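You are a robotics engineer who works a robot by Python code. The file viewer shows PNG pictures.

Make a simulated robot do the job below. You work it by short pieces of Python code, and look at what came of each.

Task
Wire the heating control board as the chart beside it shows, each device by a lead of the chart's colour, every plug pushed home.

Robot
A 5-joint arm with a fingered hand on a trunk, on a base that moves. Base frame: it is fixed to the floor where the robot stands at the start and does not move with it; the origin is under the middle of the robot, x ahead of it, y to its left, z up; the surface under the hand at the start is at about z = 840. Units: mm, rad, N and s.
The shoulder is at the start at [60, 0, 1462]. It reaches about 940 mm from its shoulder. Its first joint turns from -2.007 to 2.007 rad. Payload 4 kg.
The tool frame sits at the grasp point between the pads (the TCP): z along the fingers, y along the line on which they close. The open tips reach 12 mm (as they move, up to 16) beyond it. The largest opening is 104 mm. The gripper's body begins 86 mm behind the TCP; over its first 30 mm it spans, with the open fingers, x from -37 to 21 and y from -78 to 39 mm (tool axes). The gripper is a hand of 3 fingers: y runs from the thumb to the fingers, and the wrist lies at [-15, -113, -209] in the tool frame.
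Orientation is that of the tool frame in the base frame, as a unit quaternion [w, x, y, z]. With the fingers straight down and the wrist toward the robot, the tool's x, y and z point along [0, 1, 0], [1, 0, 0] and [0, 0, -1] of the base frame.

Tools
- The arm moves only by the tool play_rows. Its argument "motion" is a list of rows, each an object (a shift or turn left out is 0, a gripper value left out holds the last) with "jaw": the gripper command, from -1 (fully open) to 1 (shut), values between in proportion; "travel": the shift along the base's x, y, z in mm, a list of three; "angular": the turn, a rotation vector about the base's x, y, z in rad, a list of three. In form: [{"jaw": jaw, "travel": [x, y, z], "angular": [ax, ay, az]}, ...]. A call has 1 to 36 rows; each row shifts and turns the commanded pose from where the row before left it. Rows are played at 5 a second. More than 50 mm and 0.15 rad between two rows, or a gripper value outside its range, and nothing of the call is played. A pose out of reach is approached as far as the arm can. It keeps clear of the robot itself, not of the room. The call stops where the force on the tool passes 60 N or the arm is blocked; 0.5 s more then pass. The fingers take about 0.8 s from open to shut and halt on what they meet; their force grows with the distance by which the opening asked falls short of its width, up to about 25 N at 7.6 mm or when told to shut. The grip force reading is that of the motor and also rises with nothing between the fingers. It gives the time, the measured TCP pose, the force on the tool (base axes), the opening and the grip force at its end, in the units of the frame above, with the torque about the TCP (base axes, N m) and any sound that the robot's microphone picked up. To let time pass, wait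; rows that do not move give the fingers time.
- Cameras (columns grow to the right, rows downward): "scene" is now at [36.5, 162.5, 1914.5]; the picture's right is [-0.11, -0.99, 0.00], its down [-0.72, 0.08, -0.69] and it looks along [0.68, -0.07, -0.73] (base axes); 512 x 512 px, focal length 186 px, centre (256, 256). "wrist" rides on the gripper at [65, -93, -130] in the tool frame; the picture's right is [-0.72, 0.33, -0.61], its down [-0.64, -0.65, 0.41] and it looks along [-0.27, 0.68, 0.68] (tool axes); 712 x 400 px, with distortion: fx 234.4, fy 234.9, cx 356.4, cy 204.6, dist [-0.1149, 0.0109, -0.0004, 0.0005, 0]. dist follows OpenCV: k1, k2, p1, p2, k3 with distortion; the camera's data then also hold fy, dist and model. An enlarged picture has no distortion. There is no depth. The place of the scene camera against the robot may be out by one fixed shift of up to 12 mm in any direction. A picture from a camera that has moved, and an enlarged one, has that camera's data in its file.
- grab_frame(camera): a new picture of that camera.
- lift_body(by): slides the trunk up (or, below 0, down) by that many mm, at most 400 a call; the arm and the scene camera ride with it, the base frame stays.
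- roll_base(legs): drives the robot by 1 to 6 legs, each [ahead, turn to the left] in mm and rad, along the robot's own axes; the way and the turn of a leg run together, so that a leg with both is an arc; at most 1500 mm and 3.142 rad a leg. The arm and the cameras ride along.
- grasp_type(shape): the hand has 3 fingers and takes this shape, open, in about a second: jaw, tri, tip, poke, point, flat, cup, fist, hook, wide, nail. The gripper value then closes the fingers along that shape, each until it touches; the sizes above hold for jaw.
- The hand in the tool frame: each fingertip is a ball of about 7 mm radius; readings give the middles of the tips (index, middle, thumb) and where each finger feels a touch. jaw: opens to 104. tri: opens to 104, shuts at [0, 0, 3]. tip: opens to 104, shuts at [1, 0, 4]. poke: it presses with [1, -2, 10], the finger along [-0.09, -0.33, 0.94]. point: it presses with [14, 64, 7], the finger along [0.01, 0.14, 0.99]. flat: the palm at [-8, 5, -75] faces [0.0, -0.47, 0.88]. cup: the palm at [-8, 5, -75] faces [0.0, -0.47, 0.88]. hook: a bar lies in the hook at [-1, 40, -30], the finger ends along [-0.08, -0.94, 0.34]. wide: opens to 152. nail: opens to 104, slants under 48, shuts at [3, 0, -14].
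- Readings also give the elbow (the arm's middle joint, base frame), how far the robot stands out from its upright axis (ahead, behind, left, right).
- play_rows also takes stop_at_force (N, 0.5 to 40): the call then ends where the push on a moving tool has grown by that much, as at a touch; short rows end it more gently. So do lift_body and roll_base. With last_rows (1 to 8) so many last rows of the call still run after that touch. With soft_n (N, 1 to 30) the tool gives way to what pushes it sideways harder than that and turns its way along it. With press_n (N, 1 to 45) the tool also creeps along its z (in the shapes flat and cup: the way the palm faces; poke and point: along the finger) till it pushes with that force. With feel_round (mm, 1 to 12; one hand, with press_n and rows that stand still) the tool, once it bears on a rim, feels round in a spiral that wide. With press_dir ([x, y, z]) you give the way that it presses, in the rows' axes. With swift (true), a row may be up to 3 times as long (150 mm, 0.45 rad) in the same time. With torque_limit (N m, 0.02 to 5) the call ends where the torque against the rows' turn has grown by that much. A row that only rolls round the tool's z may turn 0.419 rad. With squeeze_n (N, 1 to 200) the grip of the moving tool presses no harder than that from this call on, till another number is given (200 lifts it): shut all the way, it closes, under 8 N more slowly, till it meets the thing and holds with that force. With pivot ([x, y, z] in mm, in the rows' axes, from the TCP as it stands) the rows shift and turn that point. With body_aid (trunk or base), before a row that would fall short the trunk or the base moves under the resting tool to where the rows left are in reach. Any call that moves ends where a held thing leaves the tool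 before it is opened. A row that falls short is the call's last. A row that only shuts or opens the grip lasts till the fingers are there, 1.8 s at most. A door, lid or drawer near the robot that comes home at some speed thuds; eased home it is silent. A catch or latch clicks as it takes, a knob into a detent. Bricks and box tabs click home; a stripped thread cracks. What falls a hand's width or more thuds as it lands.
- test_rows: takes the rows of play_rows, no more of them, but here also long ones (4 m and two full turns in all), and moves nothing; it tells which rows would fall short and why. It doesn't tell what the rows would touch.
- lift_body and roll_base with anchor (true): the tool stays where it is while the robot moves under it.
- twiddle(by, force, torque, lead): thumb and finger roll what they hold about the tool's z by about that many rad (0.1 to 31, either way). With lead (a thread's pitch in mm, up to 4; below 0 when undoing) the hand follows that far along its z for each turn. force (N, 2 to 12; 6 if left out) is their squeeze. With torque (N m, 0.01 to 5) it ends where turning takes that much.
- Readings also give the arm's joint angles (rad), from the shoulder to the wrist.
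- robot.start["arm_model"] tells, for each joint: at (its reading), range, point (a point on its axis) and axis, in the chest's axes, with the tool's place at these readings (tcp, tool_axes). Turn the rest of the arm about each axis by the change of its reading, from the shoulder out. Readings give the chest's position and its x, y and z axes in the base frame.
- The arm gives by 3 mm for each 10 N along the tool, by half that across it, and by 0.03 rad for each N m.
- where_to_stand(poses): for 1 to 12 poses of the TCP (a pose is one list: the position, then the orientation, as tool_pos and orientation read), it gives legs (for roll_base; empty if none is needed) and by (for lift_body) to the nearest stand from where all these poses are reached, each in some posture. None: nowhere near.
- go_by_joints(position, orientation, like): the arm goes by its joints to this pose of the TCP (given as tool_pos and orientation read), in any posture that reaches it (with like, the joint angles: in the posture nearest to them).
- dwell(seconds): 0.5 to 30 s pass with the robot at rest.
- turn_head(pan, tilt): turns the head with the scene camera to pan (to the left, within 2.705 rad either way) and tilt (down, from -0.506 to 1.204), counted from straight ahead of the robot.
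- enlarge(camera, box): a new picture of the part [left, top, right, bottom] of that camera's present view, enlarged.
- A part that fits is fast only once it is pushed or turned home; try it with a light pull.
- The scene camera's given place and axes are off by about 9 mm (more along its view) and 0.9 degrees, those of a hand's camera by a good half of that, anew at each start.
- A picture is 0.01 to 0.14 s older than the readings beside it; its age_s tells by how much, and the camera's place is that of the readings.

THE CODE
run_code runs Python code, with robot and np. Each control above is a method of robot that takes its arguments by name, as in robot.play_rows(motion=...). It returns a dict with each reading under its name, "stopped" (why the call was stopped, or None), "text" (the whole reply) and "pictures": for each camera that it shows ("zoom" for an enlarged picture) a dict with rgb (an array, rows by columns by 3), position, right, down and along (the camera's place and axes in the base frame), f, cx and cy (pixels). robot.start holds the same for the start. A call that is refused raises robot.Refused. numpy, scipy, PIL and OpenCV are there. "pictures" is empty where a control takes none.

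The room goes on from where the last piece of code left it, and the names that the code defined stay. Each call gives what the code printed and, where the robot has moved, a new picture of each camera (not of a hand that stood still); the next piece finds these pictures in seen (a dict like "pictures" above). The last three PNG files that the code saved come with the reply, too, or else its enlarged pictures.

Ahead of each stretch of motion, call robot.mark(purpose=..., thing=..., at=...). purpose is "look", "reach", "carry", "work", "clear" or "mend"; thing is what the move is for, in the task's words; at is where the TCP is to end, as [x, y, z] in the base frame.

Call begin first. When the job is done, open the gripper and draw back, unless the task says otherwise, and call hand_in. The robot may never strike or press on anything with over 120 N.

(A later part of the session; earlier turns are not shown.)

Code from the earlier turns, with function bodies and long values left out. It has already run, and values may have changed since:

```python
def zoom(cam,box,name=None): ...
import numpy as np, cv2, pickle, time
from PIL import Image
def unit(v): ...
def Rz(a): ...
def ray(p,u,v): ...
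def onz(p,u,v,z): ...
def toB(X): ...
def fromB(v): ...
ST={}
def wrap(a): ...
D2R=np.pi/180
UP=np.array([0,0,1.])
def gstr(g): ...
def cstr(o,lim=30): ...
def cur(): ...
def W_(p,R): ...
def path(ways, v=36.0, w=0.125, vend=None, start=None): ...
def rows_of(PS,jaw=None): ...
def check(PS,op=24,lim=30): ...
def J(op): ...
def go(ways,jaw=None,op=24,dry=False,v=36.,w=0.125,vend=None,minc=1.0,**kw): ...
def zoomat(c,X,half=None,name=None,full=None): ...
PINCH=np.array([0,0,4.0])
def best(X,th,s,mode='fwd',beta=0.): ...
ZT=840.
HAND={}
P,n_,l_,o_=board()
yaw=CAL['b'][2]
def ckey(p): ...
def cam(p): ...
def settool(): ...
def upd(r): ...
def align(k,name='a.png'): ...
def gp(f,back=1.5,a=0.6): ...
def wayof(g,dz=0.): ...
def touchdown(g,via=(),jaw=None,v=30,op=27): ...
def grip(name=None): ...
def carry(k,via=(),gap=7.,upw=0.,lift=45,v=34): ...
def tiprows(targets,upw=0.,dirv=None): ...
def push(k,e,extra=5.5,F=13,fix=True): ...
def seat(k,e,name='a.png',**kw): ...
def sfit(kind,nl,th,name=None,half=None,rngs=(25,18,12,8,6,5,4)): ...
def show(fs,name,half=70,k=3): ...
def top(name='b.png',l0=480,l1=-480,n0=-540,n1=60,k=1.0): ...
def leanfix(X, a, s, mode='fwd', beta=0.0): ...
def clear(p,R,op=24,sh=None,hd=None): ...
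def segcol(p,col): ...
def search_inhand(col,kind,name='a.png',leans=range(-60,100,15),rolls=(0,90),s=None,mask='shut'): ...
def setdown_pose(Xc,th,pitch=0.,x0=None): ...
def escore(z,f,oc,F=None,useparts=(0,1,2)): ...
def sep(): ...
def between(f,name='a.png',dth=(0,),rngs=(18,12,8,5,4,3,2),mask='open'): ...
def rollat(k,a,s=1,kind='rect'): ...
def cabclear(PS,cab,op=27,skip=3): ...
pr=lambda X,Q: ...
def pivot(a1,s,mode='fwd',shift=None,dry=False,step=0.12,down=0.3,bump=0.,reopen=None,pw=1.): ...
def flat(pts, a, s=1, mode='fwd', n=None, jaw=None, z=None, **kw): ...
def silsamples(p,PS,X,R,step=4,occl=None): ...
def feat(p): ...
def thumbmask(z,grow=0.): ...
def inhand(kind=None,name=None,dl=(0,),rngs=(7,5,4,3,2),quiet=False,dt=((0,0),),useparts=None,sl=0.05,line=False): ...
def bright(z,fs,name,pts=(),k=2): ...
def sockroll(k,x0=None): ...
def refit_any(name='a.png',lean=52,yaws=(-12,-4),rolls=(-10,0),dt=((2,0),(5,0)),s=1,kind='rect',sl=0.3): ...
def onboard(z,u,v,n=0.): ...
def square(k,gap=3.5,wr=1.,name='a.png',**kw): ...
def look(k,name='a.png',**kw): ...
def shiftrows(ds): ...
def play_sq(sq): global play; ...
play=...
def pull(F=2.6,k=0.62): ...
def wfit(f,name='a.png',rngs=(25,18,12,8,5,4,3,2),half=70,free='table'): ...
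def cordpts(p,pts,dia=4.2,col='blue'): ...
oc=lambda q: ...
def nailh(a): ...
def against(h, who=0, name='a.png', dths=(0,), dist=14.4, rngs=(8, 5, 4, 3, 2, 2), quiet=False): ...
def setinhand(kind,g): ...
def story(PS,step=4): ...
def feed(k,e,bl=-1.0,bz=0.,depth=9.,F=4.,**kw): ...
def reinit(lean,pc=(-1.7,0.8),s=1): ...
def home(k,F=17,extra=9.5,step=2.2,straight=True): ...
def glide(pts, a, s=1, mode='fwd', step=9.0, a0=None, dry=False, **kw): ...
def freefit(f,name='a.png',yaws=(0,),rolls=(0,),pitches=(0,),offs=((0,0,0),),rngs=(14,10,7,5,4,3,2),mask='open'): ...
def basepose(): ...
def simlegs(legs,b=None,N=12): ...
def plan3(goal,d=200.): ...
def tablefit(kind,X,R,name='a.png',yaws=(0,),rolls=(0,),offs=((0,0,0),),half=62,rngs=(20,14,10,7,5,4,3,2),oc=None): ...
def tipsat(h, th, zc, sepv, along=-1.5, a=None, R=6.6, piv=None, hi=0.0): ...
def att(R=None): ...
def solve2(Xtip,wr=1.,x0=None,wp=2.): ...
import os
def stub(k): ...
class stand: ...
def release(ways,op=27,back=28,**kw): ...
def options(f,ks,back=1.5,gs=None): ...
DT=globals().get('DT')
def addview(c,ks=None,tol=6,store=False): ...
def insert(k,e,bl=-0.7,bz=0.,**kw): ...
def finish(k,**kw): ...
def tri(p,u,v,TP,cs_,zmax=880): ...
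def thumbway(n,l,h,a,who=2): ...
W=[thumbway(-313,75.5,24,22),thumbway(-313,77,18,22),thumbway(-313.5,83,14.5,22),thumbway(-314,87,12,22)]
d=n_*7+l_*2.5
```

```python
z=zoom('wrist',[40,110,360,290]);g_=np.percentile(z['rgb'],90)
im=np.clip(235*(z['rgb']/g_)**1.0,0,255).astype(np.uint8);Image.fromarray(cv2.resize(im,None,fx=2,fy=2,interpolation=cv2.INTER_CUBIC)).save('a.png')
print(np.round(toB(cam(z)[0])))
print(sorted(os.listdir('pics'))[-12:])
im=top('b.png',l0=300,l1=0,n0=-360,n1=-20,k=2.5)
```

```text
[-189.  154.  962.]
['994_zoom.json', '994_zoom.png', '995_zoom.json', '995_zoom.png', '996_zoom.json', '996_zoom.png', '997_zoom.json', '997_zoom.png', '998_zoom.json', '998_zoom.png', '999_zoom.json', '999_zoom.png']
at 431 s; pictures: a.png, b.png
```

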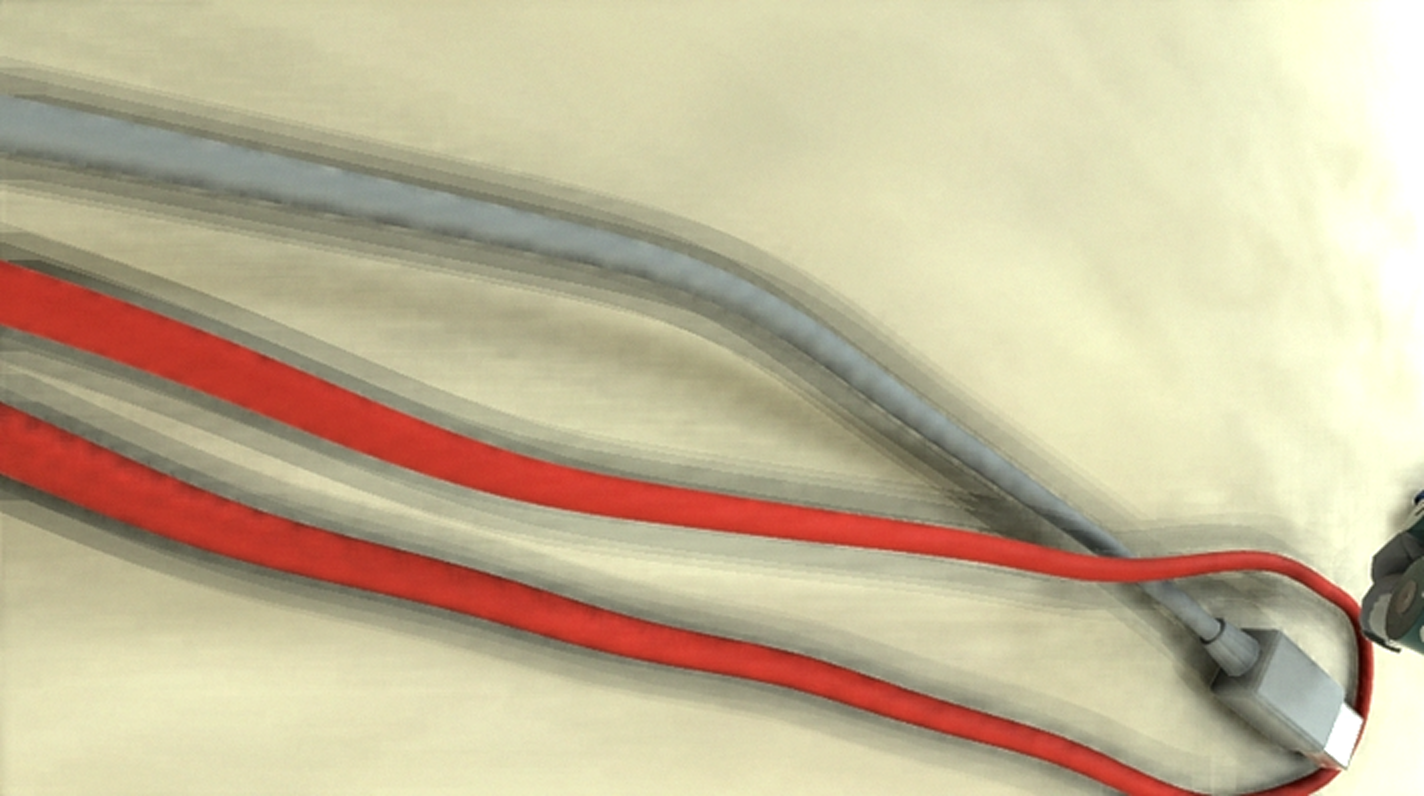

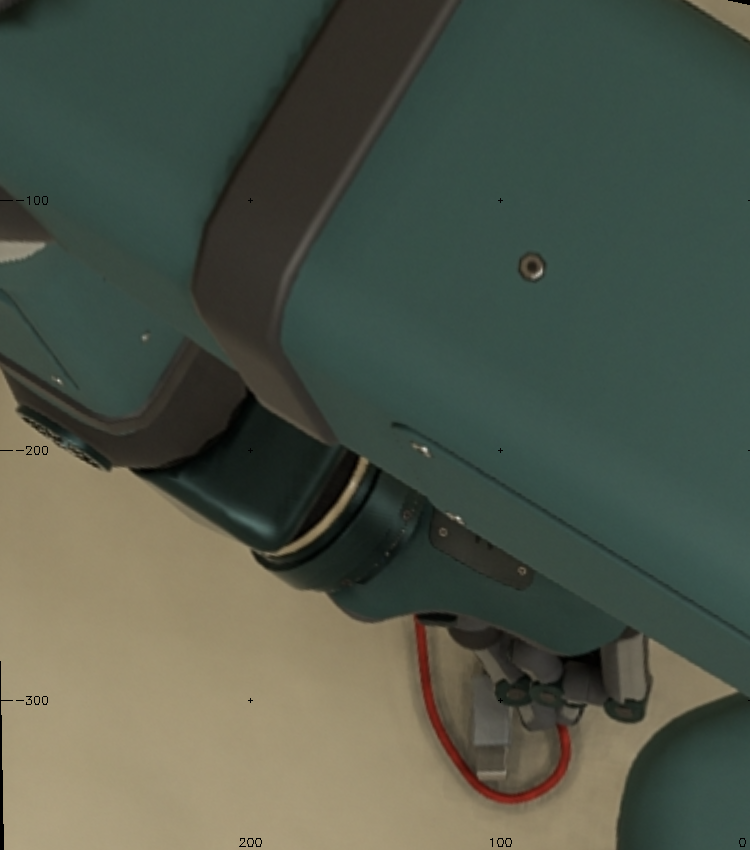

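```python
def cordh(z,uv,col='red',dia=4.2,half=16):
    f=cv2.GaussianBlur(z['rgb'].astype(np.float32),(0,0),0.6);v=(f[...,0]-f[...,1])/(f.sum(2)+20) if col=='red' else (f[...,2]-f[...,0])/(f.sum(2)+20)
    v=(f[...,1] if col=='red' else f[...,0]);E=[[],[]]
    for du in range(-half,half+1,2):
        u=int(uv[0]+du);ys=np.arange(int(uv[1])-30,int(uv[1])+31);ys=ys[(ys>=0)&(ys<v.shape[0])];m=segcol(z,col)[ys,u]
        j=np.argmin(np.abs(ys-uv[1])+1000*~m);a=j;b=j
        while a>3 and m[a-1]: a-=1
        while b<len(m)-4 and m[b+1]: b+=1
        for s,e0,k in((-1,a,0),(1,b,1)):
            idx=np.arange(e0-3*s,e0+4*s,s);pr=v[ys[idx],u];t=(pr-pr[0])/(pr[-1]-pr[0]+1e-6);E[k].append((u,ys[idx[0]]+s*np.trapezoid(1-t)))
    N=[]
    for e in E:
        e=np.array(e);c=np.polyfit(e[:,0],e[:,1],1);N.append(c)
    wid=np.polyval(N[1],uv[0])-np.polyval(N[0],uv[0]);mid=(N[0]+N[1])/2
    d1=ray(z,uv[0]-half,np.polyval(mid,uv[0]-half))[1];d2=ray(z,uv[0]+half,np.polyval(mid,uv[0]+half))[1];nn=unit(np.cross(d1,d2));ax=unit(np.cross(nn,UP))
    o,dm=ray(z,uv[0],np.polyval(mid,uv[0]));da=ray(z,uv[0],np.polyval(N[0],uv[0]))[1];db=ray(z,uv[0],np.polyval(N[1],uv[0]))[1]
    return o+dm*dia/abs((da-db)@nn)
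for nm_,L_ in (('red2',[(60,165),(150,200),(250,240),(330,255),(400,263),(470,272),(530,283)]),('red1',[(60,248),(150,284),(250,307),(330,328),(400,340),(470,360),(530,378)])):
    print(nm_,[np.round(toB(cordh(z,q)),1).tolist() for q in L_])
```

```text
red2 [[-170.2, 142.6, 844.9], [-179.7, 140.9, 845.5], [-192.5, 138.2, 846.2], [-203.6, 133.4, 846.3], [-215.0, 127.4, 847.1], [-231.5, 117.8, 841.7], [-255.3, 105.0, 829.8]]
red1 [[-178.2, 151.2, 836.8], [-188.7, 149.9, 837.0], [-202.1, 146.8, 836.8], [-215.7, 143.9, 838.2], [-230.2, 139.8, 837.8], [-249.3, 136.2, 838.7], [-270.6, 132.1, 838.7]]
at 431 s; pictures: none, as the robot has not moved
```

```python
Q=np.array([onz(z,u,v,849.) for u,v in [(400,263),(440,268),(470,272),(500,277),(530,283)]]);print(np.round(toB(Q),1))
print(np.round(toB(np.array([onz(z,u,v,845.) for u,v in [(400,165),(450,205),(500,240)]])),1))
Xc=Q[1].copy();Xc[2]=ZT+10.5
g=leanfix(Xc,40*D2R,1,'rev');print(gstr(g),np.degrees(wrap(g['th']-yaw)))
robot.mark(purpose='mend',thing='floating part of the red cord',at=[float(x) for x in g['p']])
c=cur();w1=wayof(g,26)
r=go([w1,wayof(g,1.0)],jaw=J(11),v=20,vend=3,op=11)
print(np.round(toB(ST['p']+np.array(ST['r']['fingertips'])@ST['R'].T),1))
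z=zoomat('wrist',ST['p'],half=60,name='a.png')
```

```text
[[-214.8  128.2  849. ]
 [-222.6  123.9  849. ]
 [-229.2  120.4  849. ]
 [-236.9  116.5  849. ]
 [-245.9  112.4  849. ]]
[[-198.8  108.4  845. ]
 [-214.   108.1  845. ]
 [-231.2  106.5  845. ]]
(L rev a=40 m=0.34) -179.73155981202274
rows 10 | tips 4 tip@10; table 16 idx@10
t 433.2 stop: None B [-221.4  125.1  854.2] F [0.1, -0.1, 0.3] w 10.3 gf 0.1 []
   miss [-1.6 -0.3  0.4] [-4. -1. -1.]
[[-223.8  111.9  850.6]
 [-197.5  128.1  896.4]
 [-224.   137.5  852.8]]
at 433 s; pictures: scene, wrist, a.png
```

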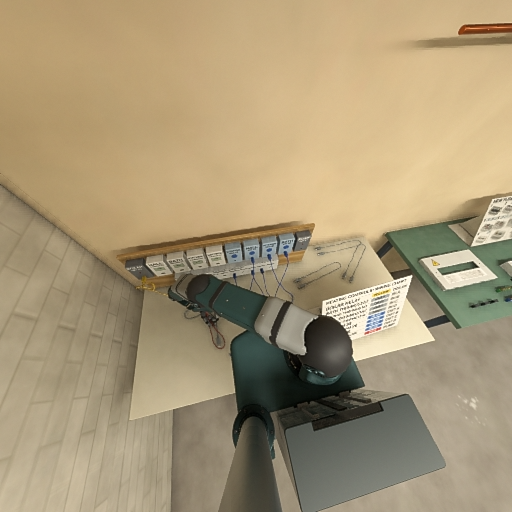

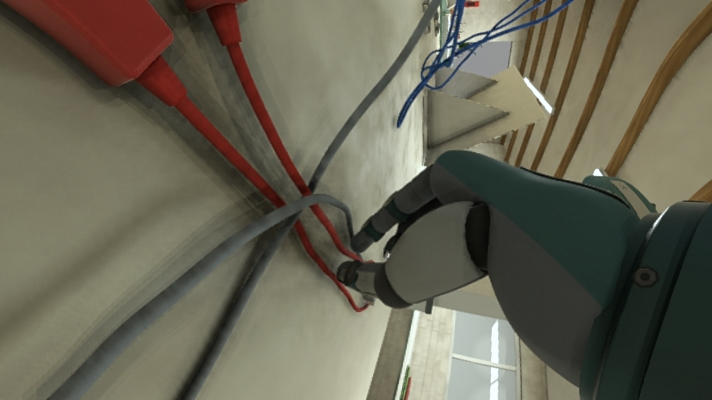

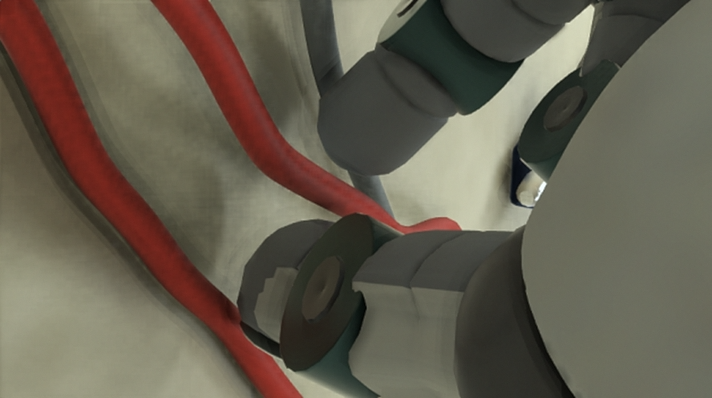

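```python
rows=shiftrows([-UP*1.2]);rows[0]['jaw']=J(6)
r=play(rows+[{'jaw':J(0.3)},{},{}],squeeze_n=8);print(ST['r']['fingertips'])
z=zoomat('wrist',ST['p'],half=60,name='a.png')
```

```text
t 434.7 stop: None B [-220.7  124.1  853.7] F [0.0, 0.0, -0.5] w 0.0 gf 8.1 ['mean force: [0.03, 0.19, 0.41]']
[[1.0, 4.8, 3.8], [-9.6, -3.5, -50.2], [-0.8, -8.0, 3.9]]
at 435 s; pictures: scene, wrist, a.png
```

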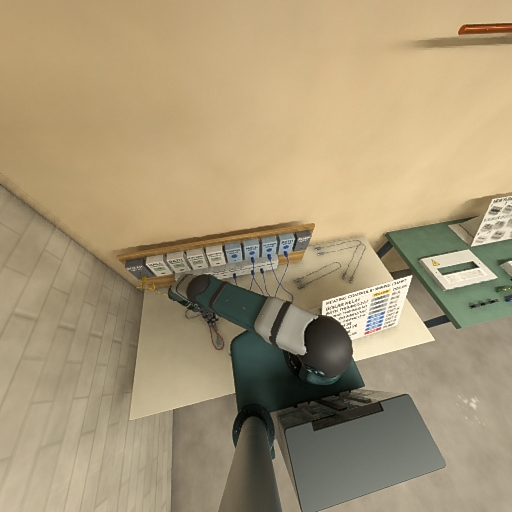

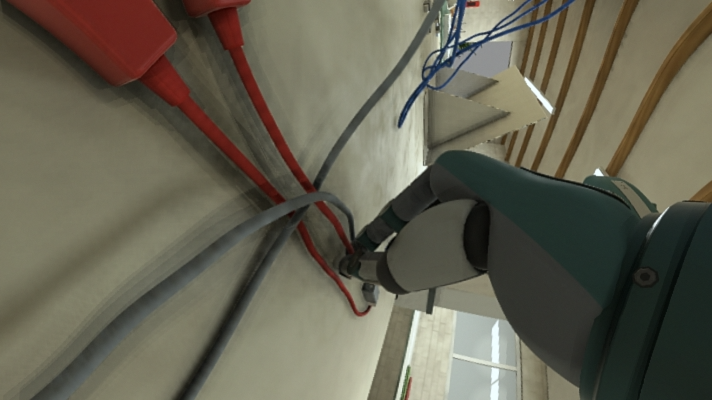

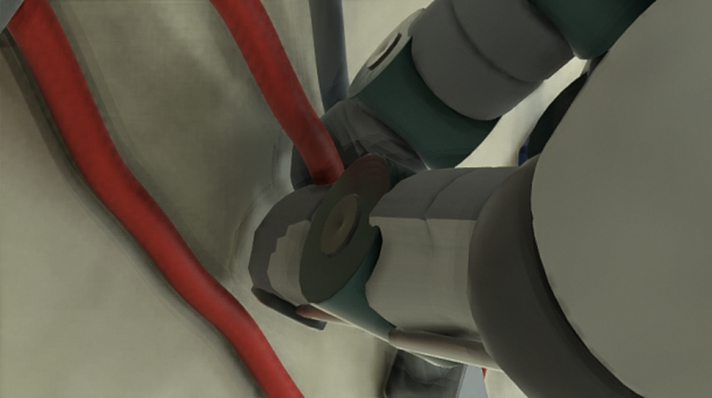

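```python
X0=toB(ST['p']+ST['R']@PINCH)
robot.mark(purpose='carry',thing='red cord off the grey plug',at=[float(x) for x in fromB([X0[0]-15,X0[1],ZT+65])])
g=glide([(X0[0]-3,X0[1],25),(X0[0]-14,X0[1]+2,62)],62*D2R,1,'rev',step=12)
print(ST['r']['fingertips'])
z=zoomat('wrist',fromB([-290,105,860]),half=90,name='a.png')
im=top('b.png',l0=300,l1=0,n0=-380,n1=-20,k=2.5)
```

```text
rows 6 | dev 27 wrist@6; tips 12 tip@1; table 23 idx@1; joint -9 [-0.88  2.01  0.21  2.1   1.88]@6
heading suited -170.3
t 436.8 stop: None B [-232.2  125.6  899.4] F [-0.4, 0.0, 0.6] w 0.0 gf 8.0 ['out of reach, approached as far as the arm can: row 6 (row 6: joint 4 at its end (1 is at the shoulder); short by 5.0 mm and 0.035 rad)']
[[0.9, 4.7, 3.8], [-8.8, -2.4, -58.8], [0.2, -6.4, 4.5]]
at 437 s; pictures: scene, wrist, a.png, b.png
```

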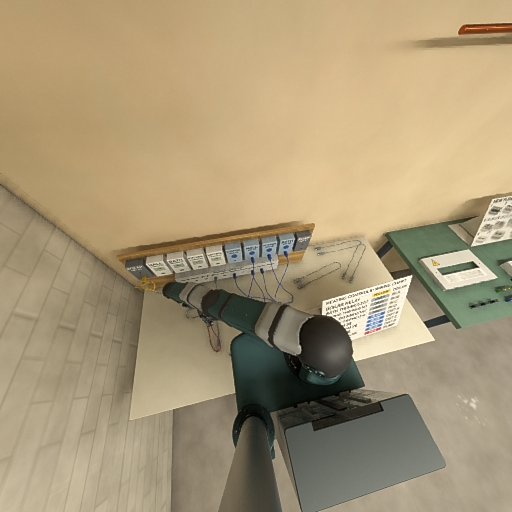

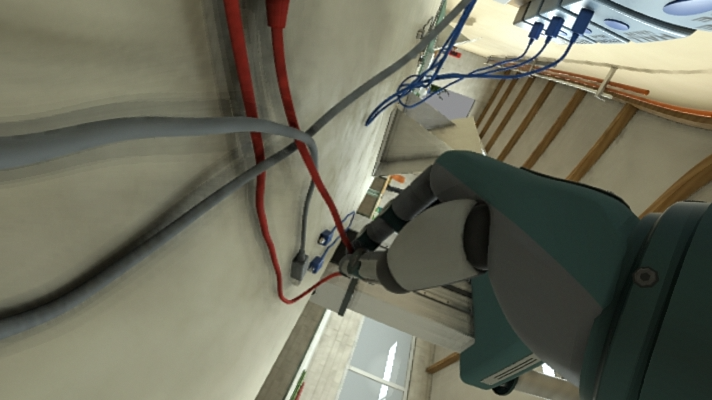

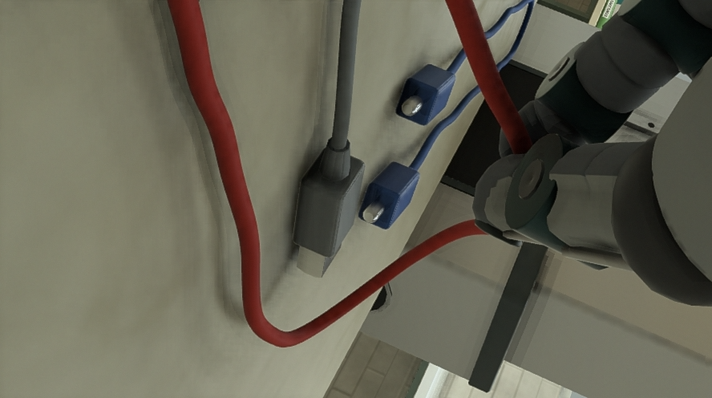

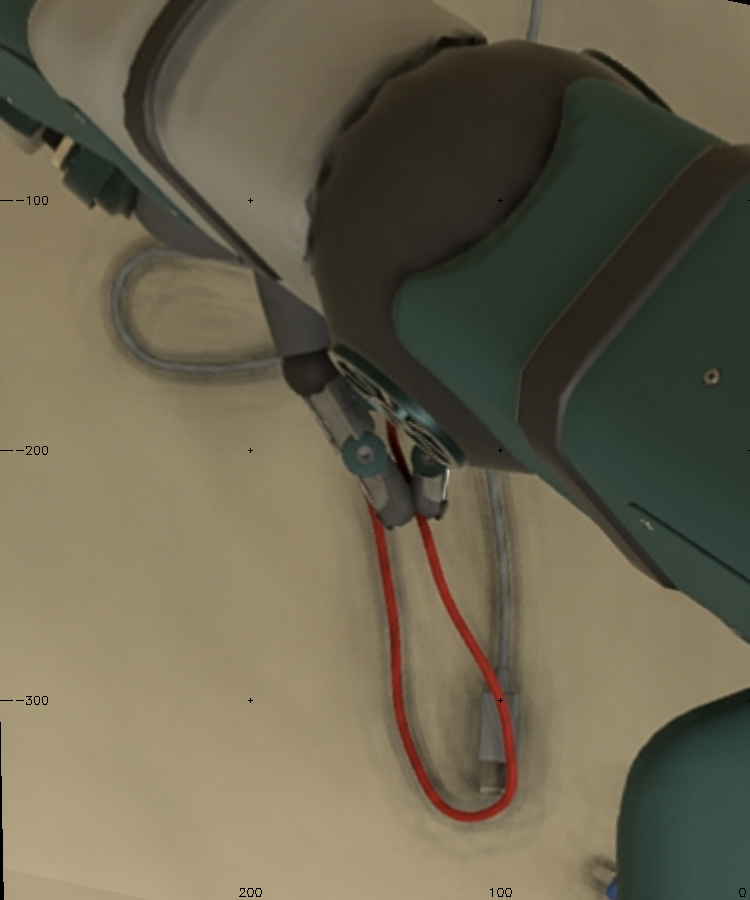

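```python
_glide0=globals().get('_glide0',glide)
def glide(pts,a,s=1,mode='fwd',step=9.,dry=False,**kw):
    import io,contextlib
    with contextlib.redirect_stdout(io.StringIO()): PS=_glide0(pts,a,s,mode,step,dry=True);cl=check(PS,20)
    bad={k:x for k,x in cl.items() if x[0]<(1 if k not in('tips','joint') else -2.5)}
    if bad and not dry: raise RuntimeError('clearance %s'%bad)
    return _glide0(pts,a,s,mode,step,dry=dry,**kw)
robot.mark(purpose='carry',thing='red cord laid aside',at=[float(x) for x in fromB([-250,180,ZT+20])])
g=glide([(-246,160,54),(-253,184,22)],34*D2R,1,'rev',step=13)
im=top('b.png',l0=300,l1=0,n0=-380,n1=-20,k=2.5)
```

```text
rows 7 | tips 14 tip@7; table 28 idx@7; joint 7 [-0.91  1.86  0.49  1.91  1.95]@1
heading suited -174.7
t 438.7 stop: None B [-250.   183.6  863.6] F [-0.3, 0.0, 0.5] w 0.0 gf 7.3 []
at 439 s; pictures: scene, wrist, b.png
```

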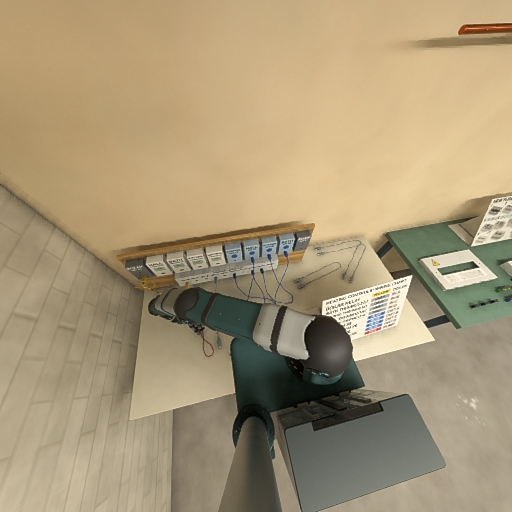

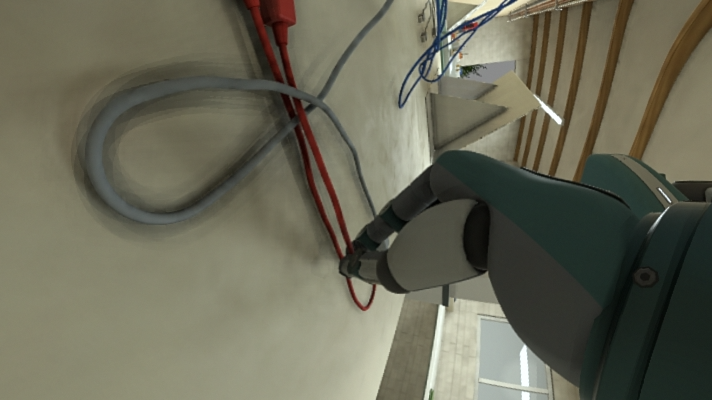

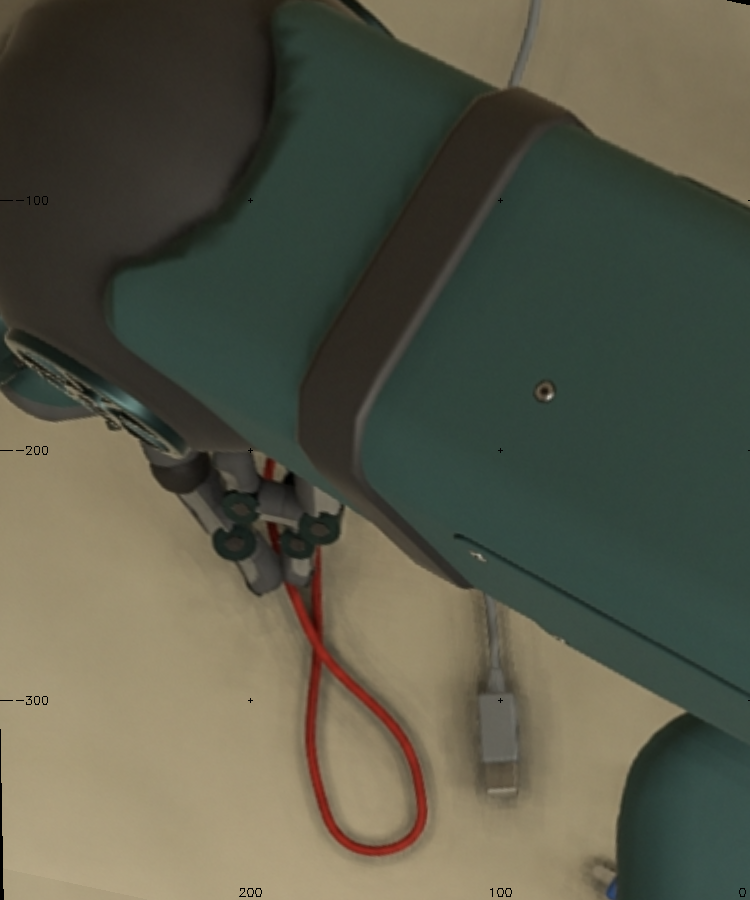

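```python
g=glide([(-255,196,15)],34*D2R,1,'rev',step=8)
fx=dict(kind='rect',X=fromB([-313.5,101,ZT+6.4]),R=Rz(yaw-178*D2R))
g=leanfix(gp(fx),36*D2R,1,'rev');print('suited',np.degrees(wrap(g['th']-yaw)))
robot.mark(purpose='reach',thing='free plug of the first grey lead',at=[float(x) for x in g['p']])
c=cur()
PS=path([c+[0,0,22,0,0],wayof(g,22)],v=22,vend=4);check(PS,27)
rows=rows_of(PS);rows[2]['jaw']=J(27)
r=play([{'jaw':J(12)},{}]+rows,squeeze_n=200)
h=between(fx,'a.png',dth=(-5,0,5))
im=top('b.png',l0=300,l1=0,n0=-380,n1=-20,k=2.5)
```

```text
rows 2 | tips 7 tip@2; table 21 idx@2; joint 17 [-1.05  1.76  0.65  1.58  2.3 ]@2
heading suited -173.6
t 439.4 stop: None B [-252.9  196.4  858. ] F [-0.2, -0.2, -0.4] w 0.0 gf 8.0 []
suited -172.22908933632266
rows 9 | tips 18 tip@1; joint 21 [-1.05  1.72  0.71  1.56  2.3 ]@1
t 442.7 stop: None B [-307.7  100.6  875.2] F [0.1, 0.0, -0.1] w 28.4 gf 0.1 []
between: t [14.4  0.9 26.1] along 1.3 yaw -4.7 heading -177.0 scores [0.66, 0.66, 0.66]
at 443 s; pictures: scene, wrist, a.png, b.png
```

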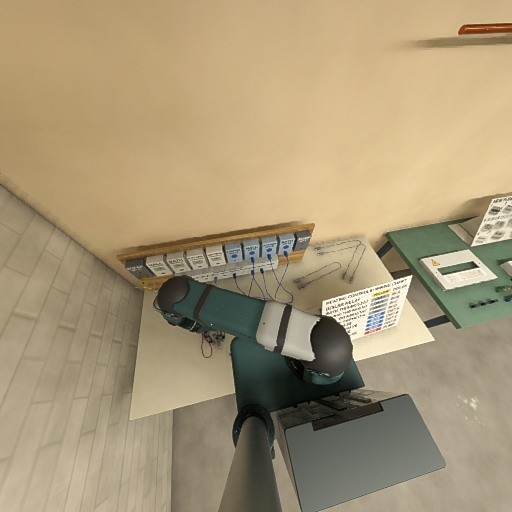

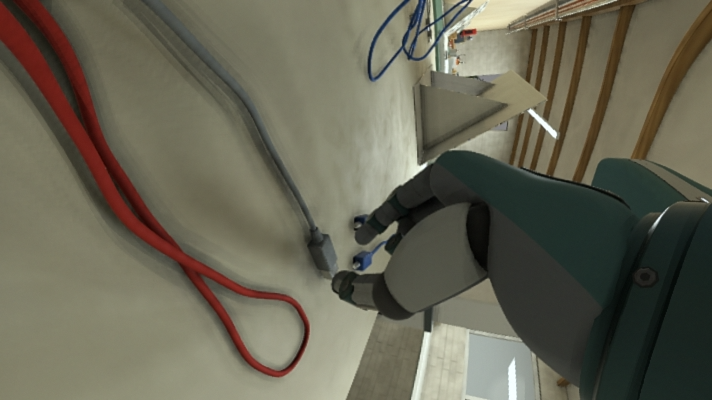

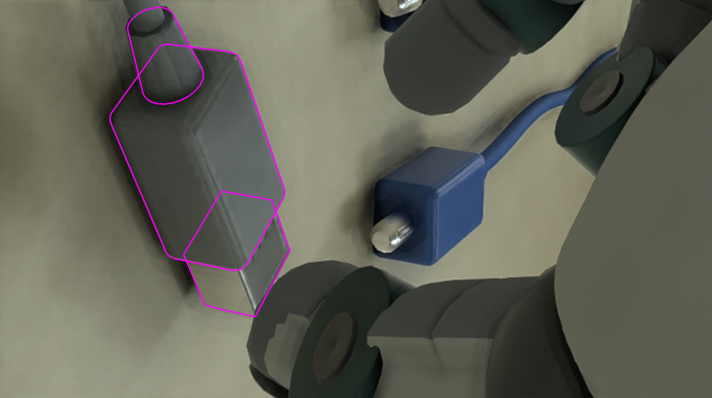

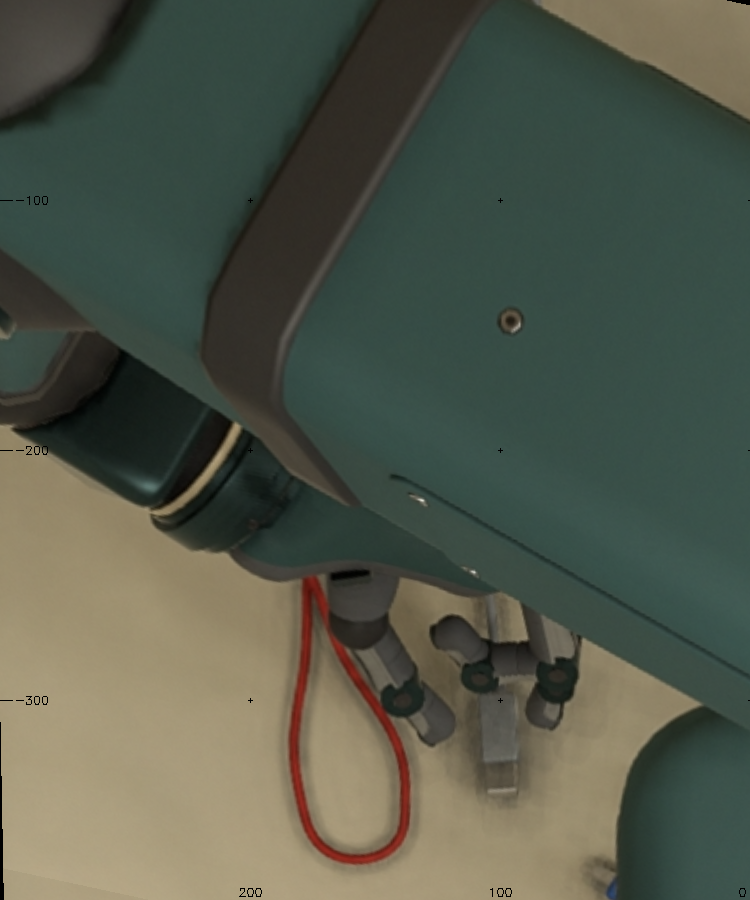

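```python
g=leanfix(gp(h,1.0),40*D2R,1,'rev')
r=touchdown(g,v=14)
h=between(h,'a.png')
```

```text
rows 4 | tips 5 tip@4; table 17 idx@4
t 444.0 stop: None B [-310.8  100.7  857.2] F [-0.7, 0.0, -0.3] w 28.4 gf 0.0 []
   miss [-2.3  1.1  0.5] [ 0. -5. -1.]
t 445.6 stop: stopped in row 5: the force on the tool changed by as much as was asked; the commanded pose now lies on the row's line, as far along as the tool got B [-308.8   99.8  851.4] F [1.1, 0.4, 2.5] w 26.9 gf 0.0 ['touch: [-, -, [3.2, -24.7, 12.5]]']
between: t [ 0.5 -0.5  5.2] along 0.4 yaw -6.7 heading -177.2 scores [0.76]
at 446 s; pictures: scene, wrist, a.png
```

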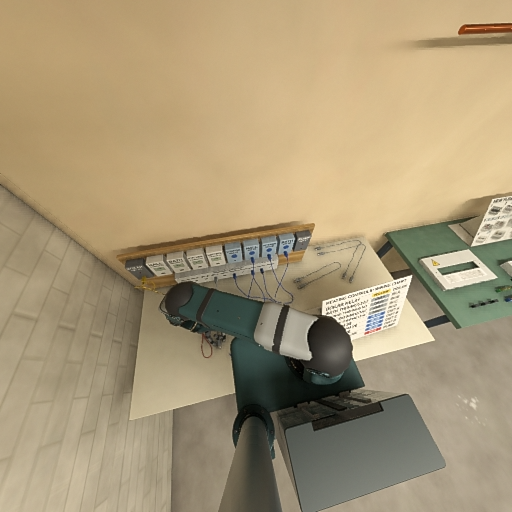

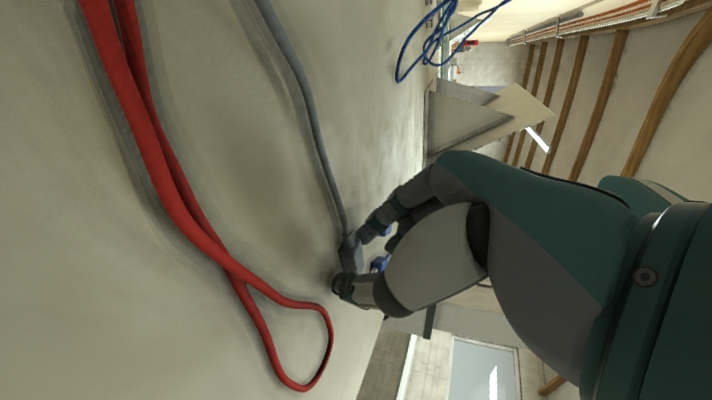

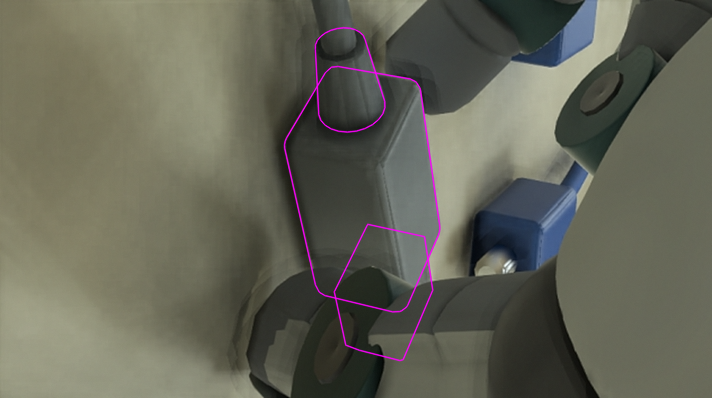

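```python
r=play([{'jaw':1.0},{}],squeeze_n=200)
HAND['kind']='rect';reinit(40,pc=(-0.5,1));inhand(name='a.png',dt=DT,dl=(-6,0,6));print(ST['r']['fingertips'])
gs=best(P[1]-n_*16,yaw,1);x,R=solve2(P[1]-n_*9,1.,x0=W_(gs['p'],gs['R']));print(np.round(x[3:],2),att(R),cstr(clear(x[:3],R,14)));print(cur())
xm=x.copy();xm[:3]-=n_*35
c=cur()
W=[c+[0,0,55,-0.1,-0.1],np.r_[fromB([-275,145,1030]),1.9,1.2],np.r_[fromB([-190,235,1085]),1.15,0.0],xm,x]
PS=go(W,op=14,dry=True,v=34);story(PS,3);print(cabclear(PS,stub(0),14))
```

```text
t 446.4 stop: None B [-308.6  100.6  853.1] F [0.9, -0.6, 3.3] w 3.7 gf 18.2 ['mean force: [0.51, 0.21, 2.73]', 'touch: [[2.1, 12.3, 8.8], -, [0.0, -8.2, 4.9]]']
inhand t [1.  1.4 6.1] pinch at [0.  1.9] lean 40.1 yaw -4.1 roll -1.7 off line -1.8 -4.4 sep 27.3 scores [0.72, 0.67, 0.59, 0.72, 0.63, 0.72, 0.49, 0.72, 0.21, 0.74, 0.5, 0.38, 0.54, 0.2, 0.72]
[[-0.2, 14.7, 5.5], [-9.4, -3.1, -46.8], [-0.2, -12.5, 3.8]]
[ 0.69 -0.99] [-1.4  0.2 -0.7] dev 29 tip
[570.82 106.06 853.08   2.49   2.2 ]
rows 34 | dev 29 tip@34; tips 17 tip@1; table 29 idx@1
[-309.  100.  853.] hd -175 pitch -0 roll 2
[-308.  101.  923.] hd -170 pitch -0 roll -8
[-297.  116.  979.] hd -156 pitch -0 roll -24
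[-283.  135. 1016.] hd -141 pitch -5 roll -37
[-267.  155. 1041.] hd -125 pitch -14 roll -44
[-248.  178. 1060.] hd -108 pitch -26 roll -45
[-226.  202. 1075.] hd -86 pitch -35 roll -38
[-201.  226. 1084.] hd -61 pitch -39 roll -24
[-174.  247. 1082.] hd -35 pitch -34 roll -10
[-147.  266. 1072.] hd -16 pitch -22 roll -2
[-111.  285. 1058.] hd -2 pitch -6 roll -0
[ -50.  294. 1051.] hd -1 pitch 0 roll -1
(np.float64(52.3), 'idx', 34)
at 446 s; pictures: scene, wrist, a.png
```

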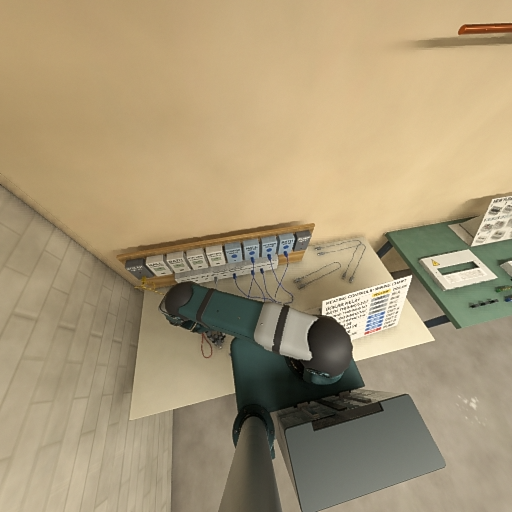

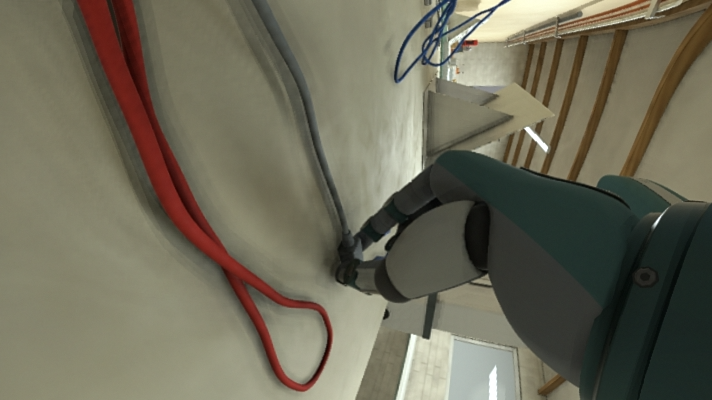

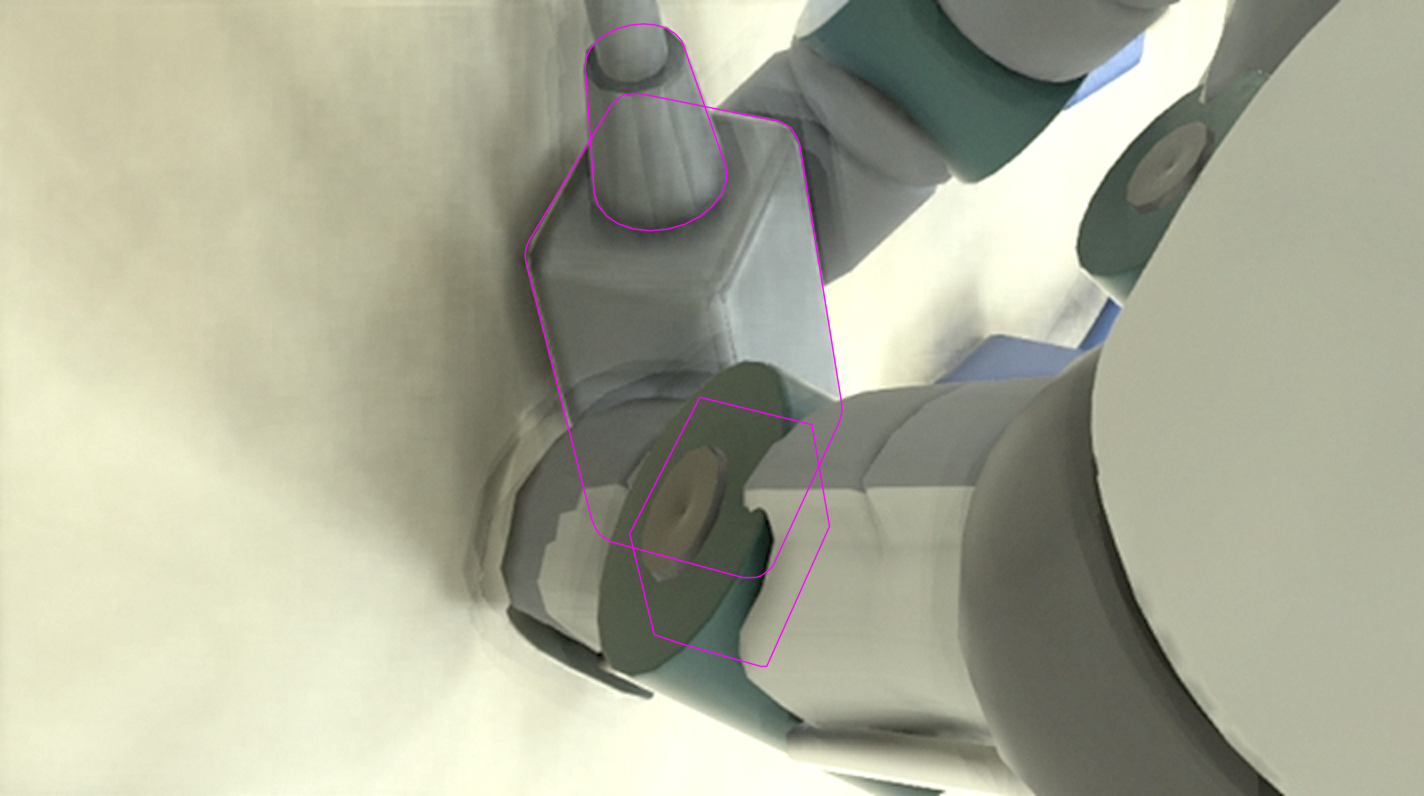

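```python
robot.mark(purpose='carry',thing='grey plug to the hall thermostat',at=[float(v) for v in x[:3]])
PS=go(W[:3],op=14,dry=True,v=34)
r=play([{'jaw':1.0}]+rows_of(PS))
reinit(40,pc=(-0.5,1));inhand(name='a.png',dt=DT,dl=(-6,0,6));print(ST['r']['fingertips'])
im=top('b.png',l0=460,l1=-40,n0=-400,n1=40,k=1.8)
```

```text
rows 24 | tips 17 tip@1; table 28 idx@1
t 451.9 stop: None B [-189.6  232.8 1083.5] F [-0.4, 1.2, 0.5] w 8.6 gf 11.2 ['touch: [[2.2, 7.6, 4.6], -, [-0.1, -7.1, 3.2]]']
inhand t [ 1.8 -0.   4.4] pinch at [0.8 1. ] lean 34.6 yaw -1.9 roll 6.1 off line -3.3 2.8 sep 24.1 scores [0.77, 0.4, 0.76, 0.71, 0.3, 0.75, 0.45, 0.76, 0.34, 0.75, 0.56, 0.43, 0.25, 0.26, 0.76]
[[1.2, 11.9, 4.4], [-9.1, -1.8, -59.4], [-0.1, -12.2, 3.6]]
at 453 s; pictures: scene, wrist, a.png, b.png
```

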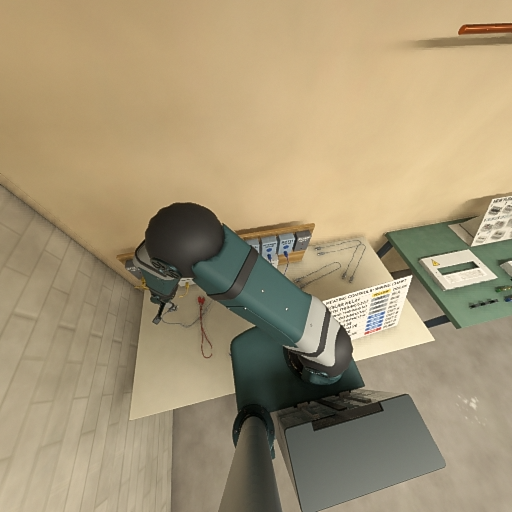

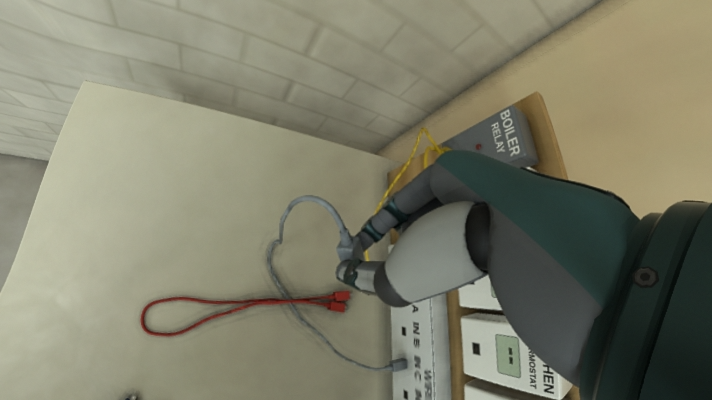

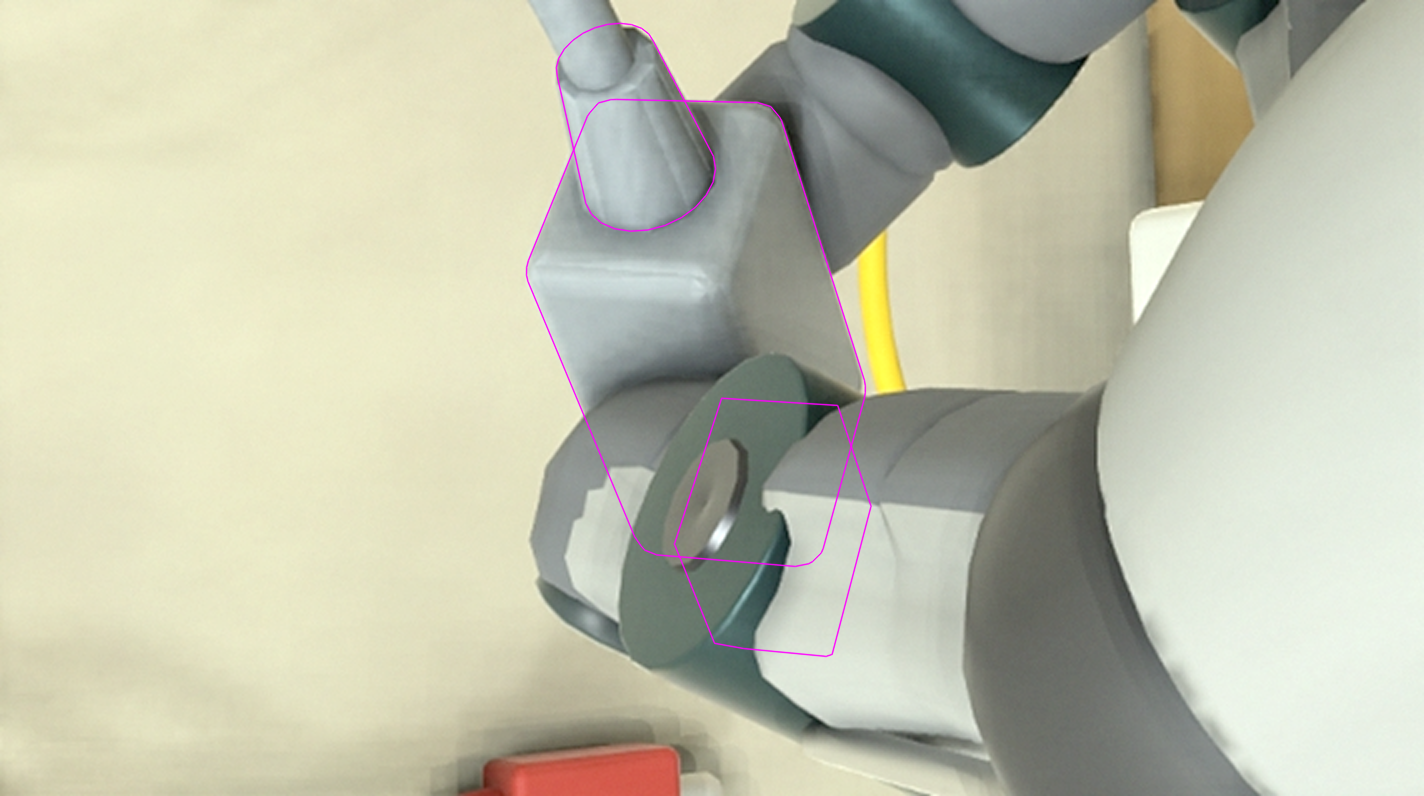

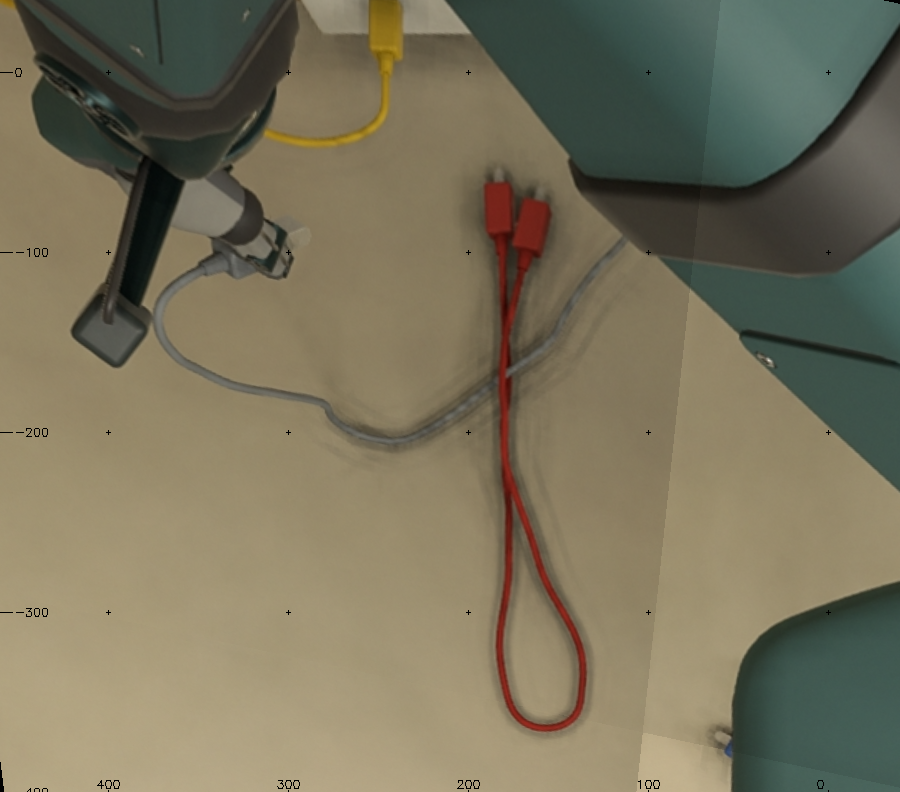

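```python
for wr in (0.3,0.6,1.):
    x,R=solve2(P[1]-n_*5,wr,x0=x);print(wr,np.round(x[3:],2),att(R),cstr(clear(x[:3],R,14)))
x,R=solve2(P[1]-n_*6,0.8,x0=x);xm=x.copy();xm[:3]-=n_*35
r=go([xm,x],op=14,v=30,vend=3)
e=look(1,dt=DT,dl=(-4,0,4))
```

```text
0.3 [ 0.78 -0.93] [ -1.5   0.3 -10.9] dev 24 tip
0.6 [ 0.71 -0.87] [-4.   0.7 -6.1] dev 25 tip
1.0 [ 0.66 -0.83] [-5.5  1.  -2.7] dev 25 tip
rows 13 | dev 26 tip@13
t 455.9 stop: None B [ -36.6  299.3 1050.1] F [0.3, -0.5, 0.1] w 8.5 gf 11.6 ['touch: [[0.8, 8.0, 3.4], -, [-0.4, -6.6, 3.3]]']
   miss [-1.4  2.1 -0.5] [-5. -0.  5.]
wrist refined by [11] [-0.3 -0.6  0.5] [-1.  -0.7 -0.8] res 0.04
inhand t [ 2.1 -0.   4.1] pinch at [1.2 1. ] lean 36.8 yaw -0.7 roll 4.4 off line -2.0 1.1 sep 24.1 scores [0.88, 0.88, 0.62, 0.88, 0.24, 0.88, 0.88, 0.79, 0.88, 0.45, 0.88, 0.88, 0.88, 0.78, 0.88]
tip-socket n,l,z [-8.39  3.03 -1.18] | yaw,pitch,roll [-3.4 -1.2 -2.6]
at 456 s; pictures: scene, wrist, a.png
```

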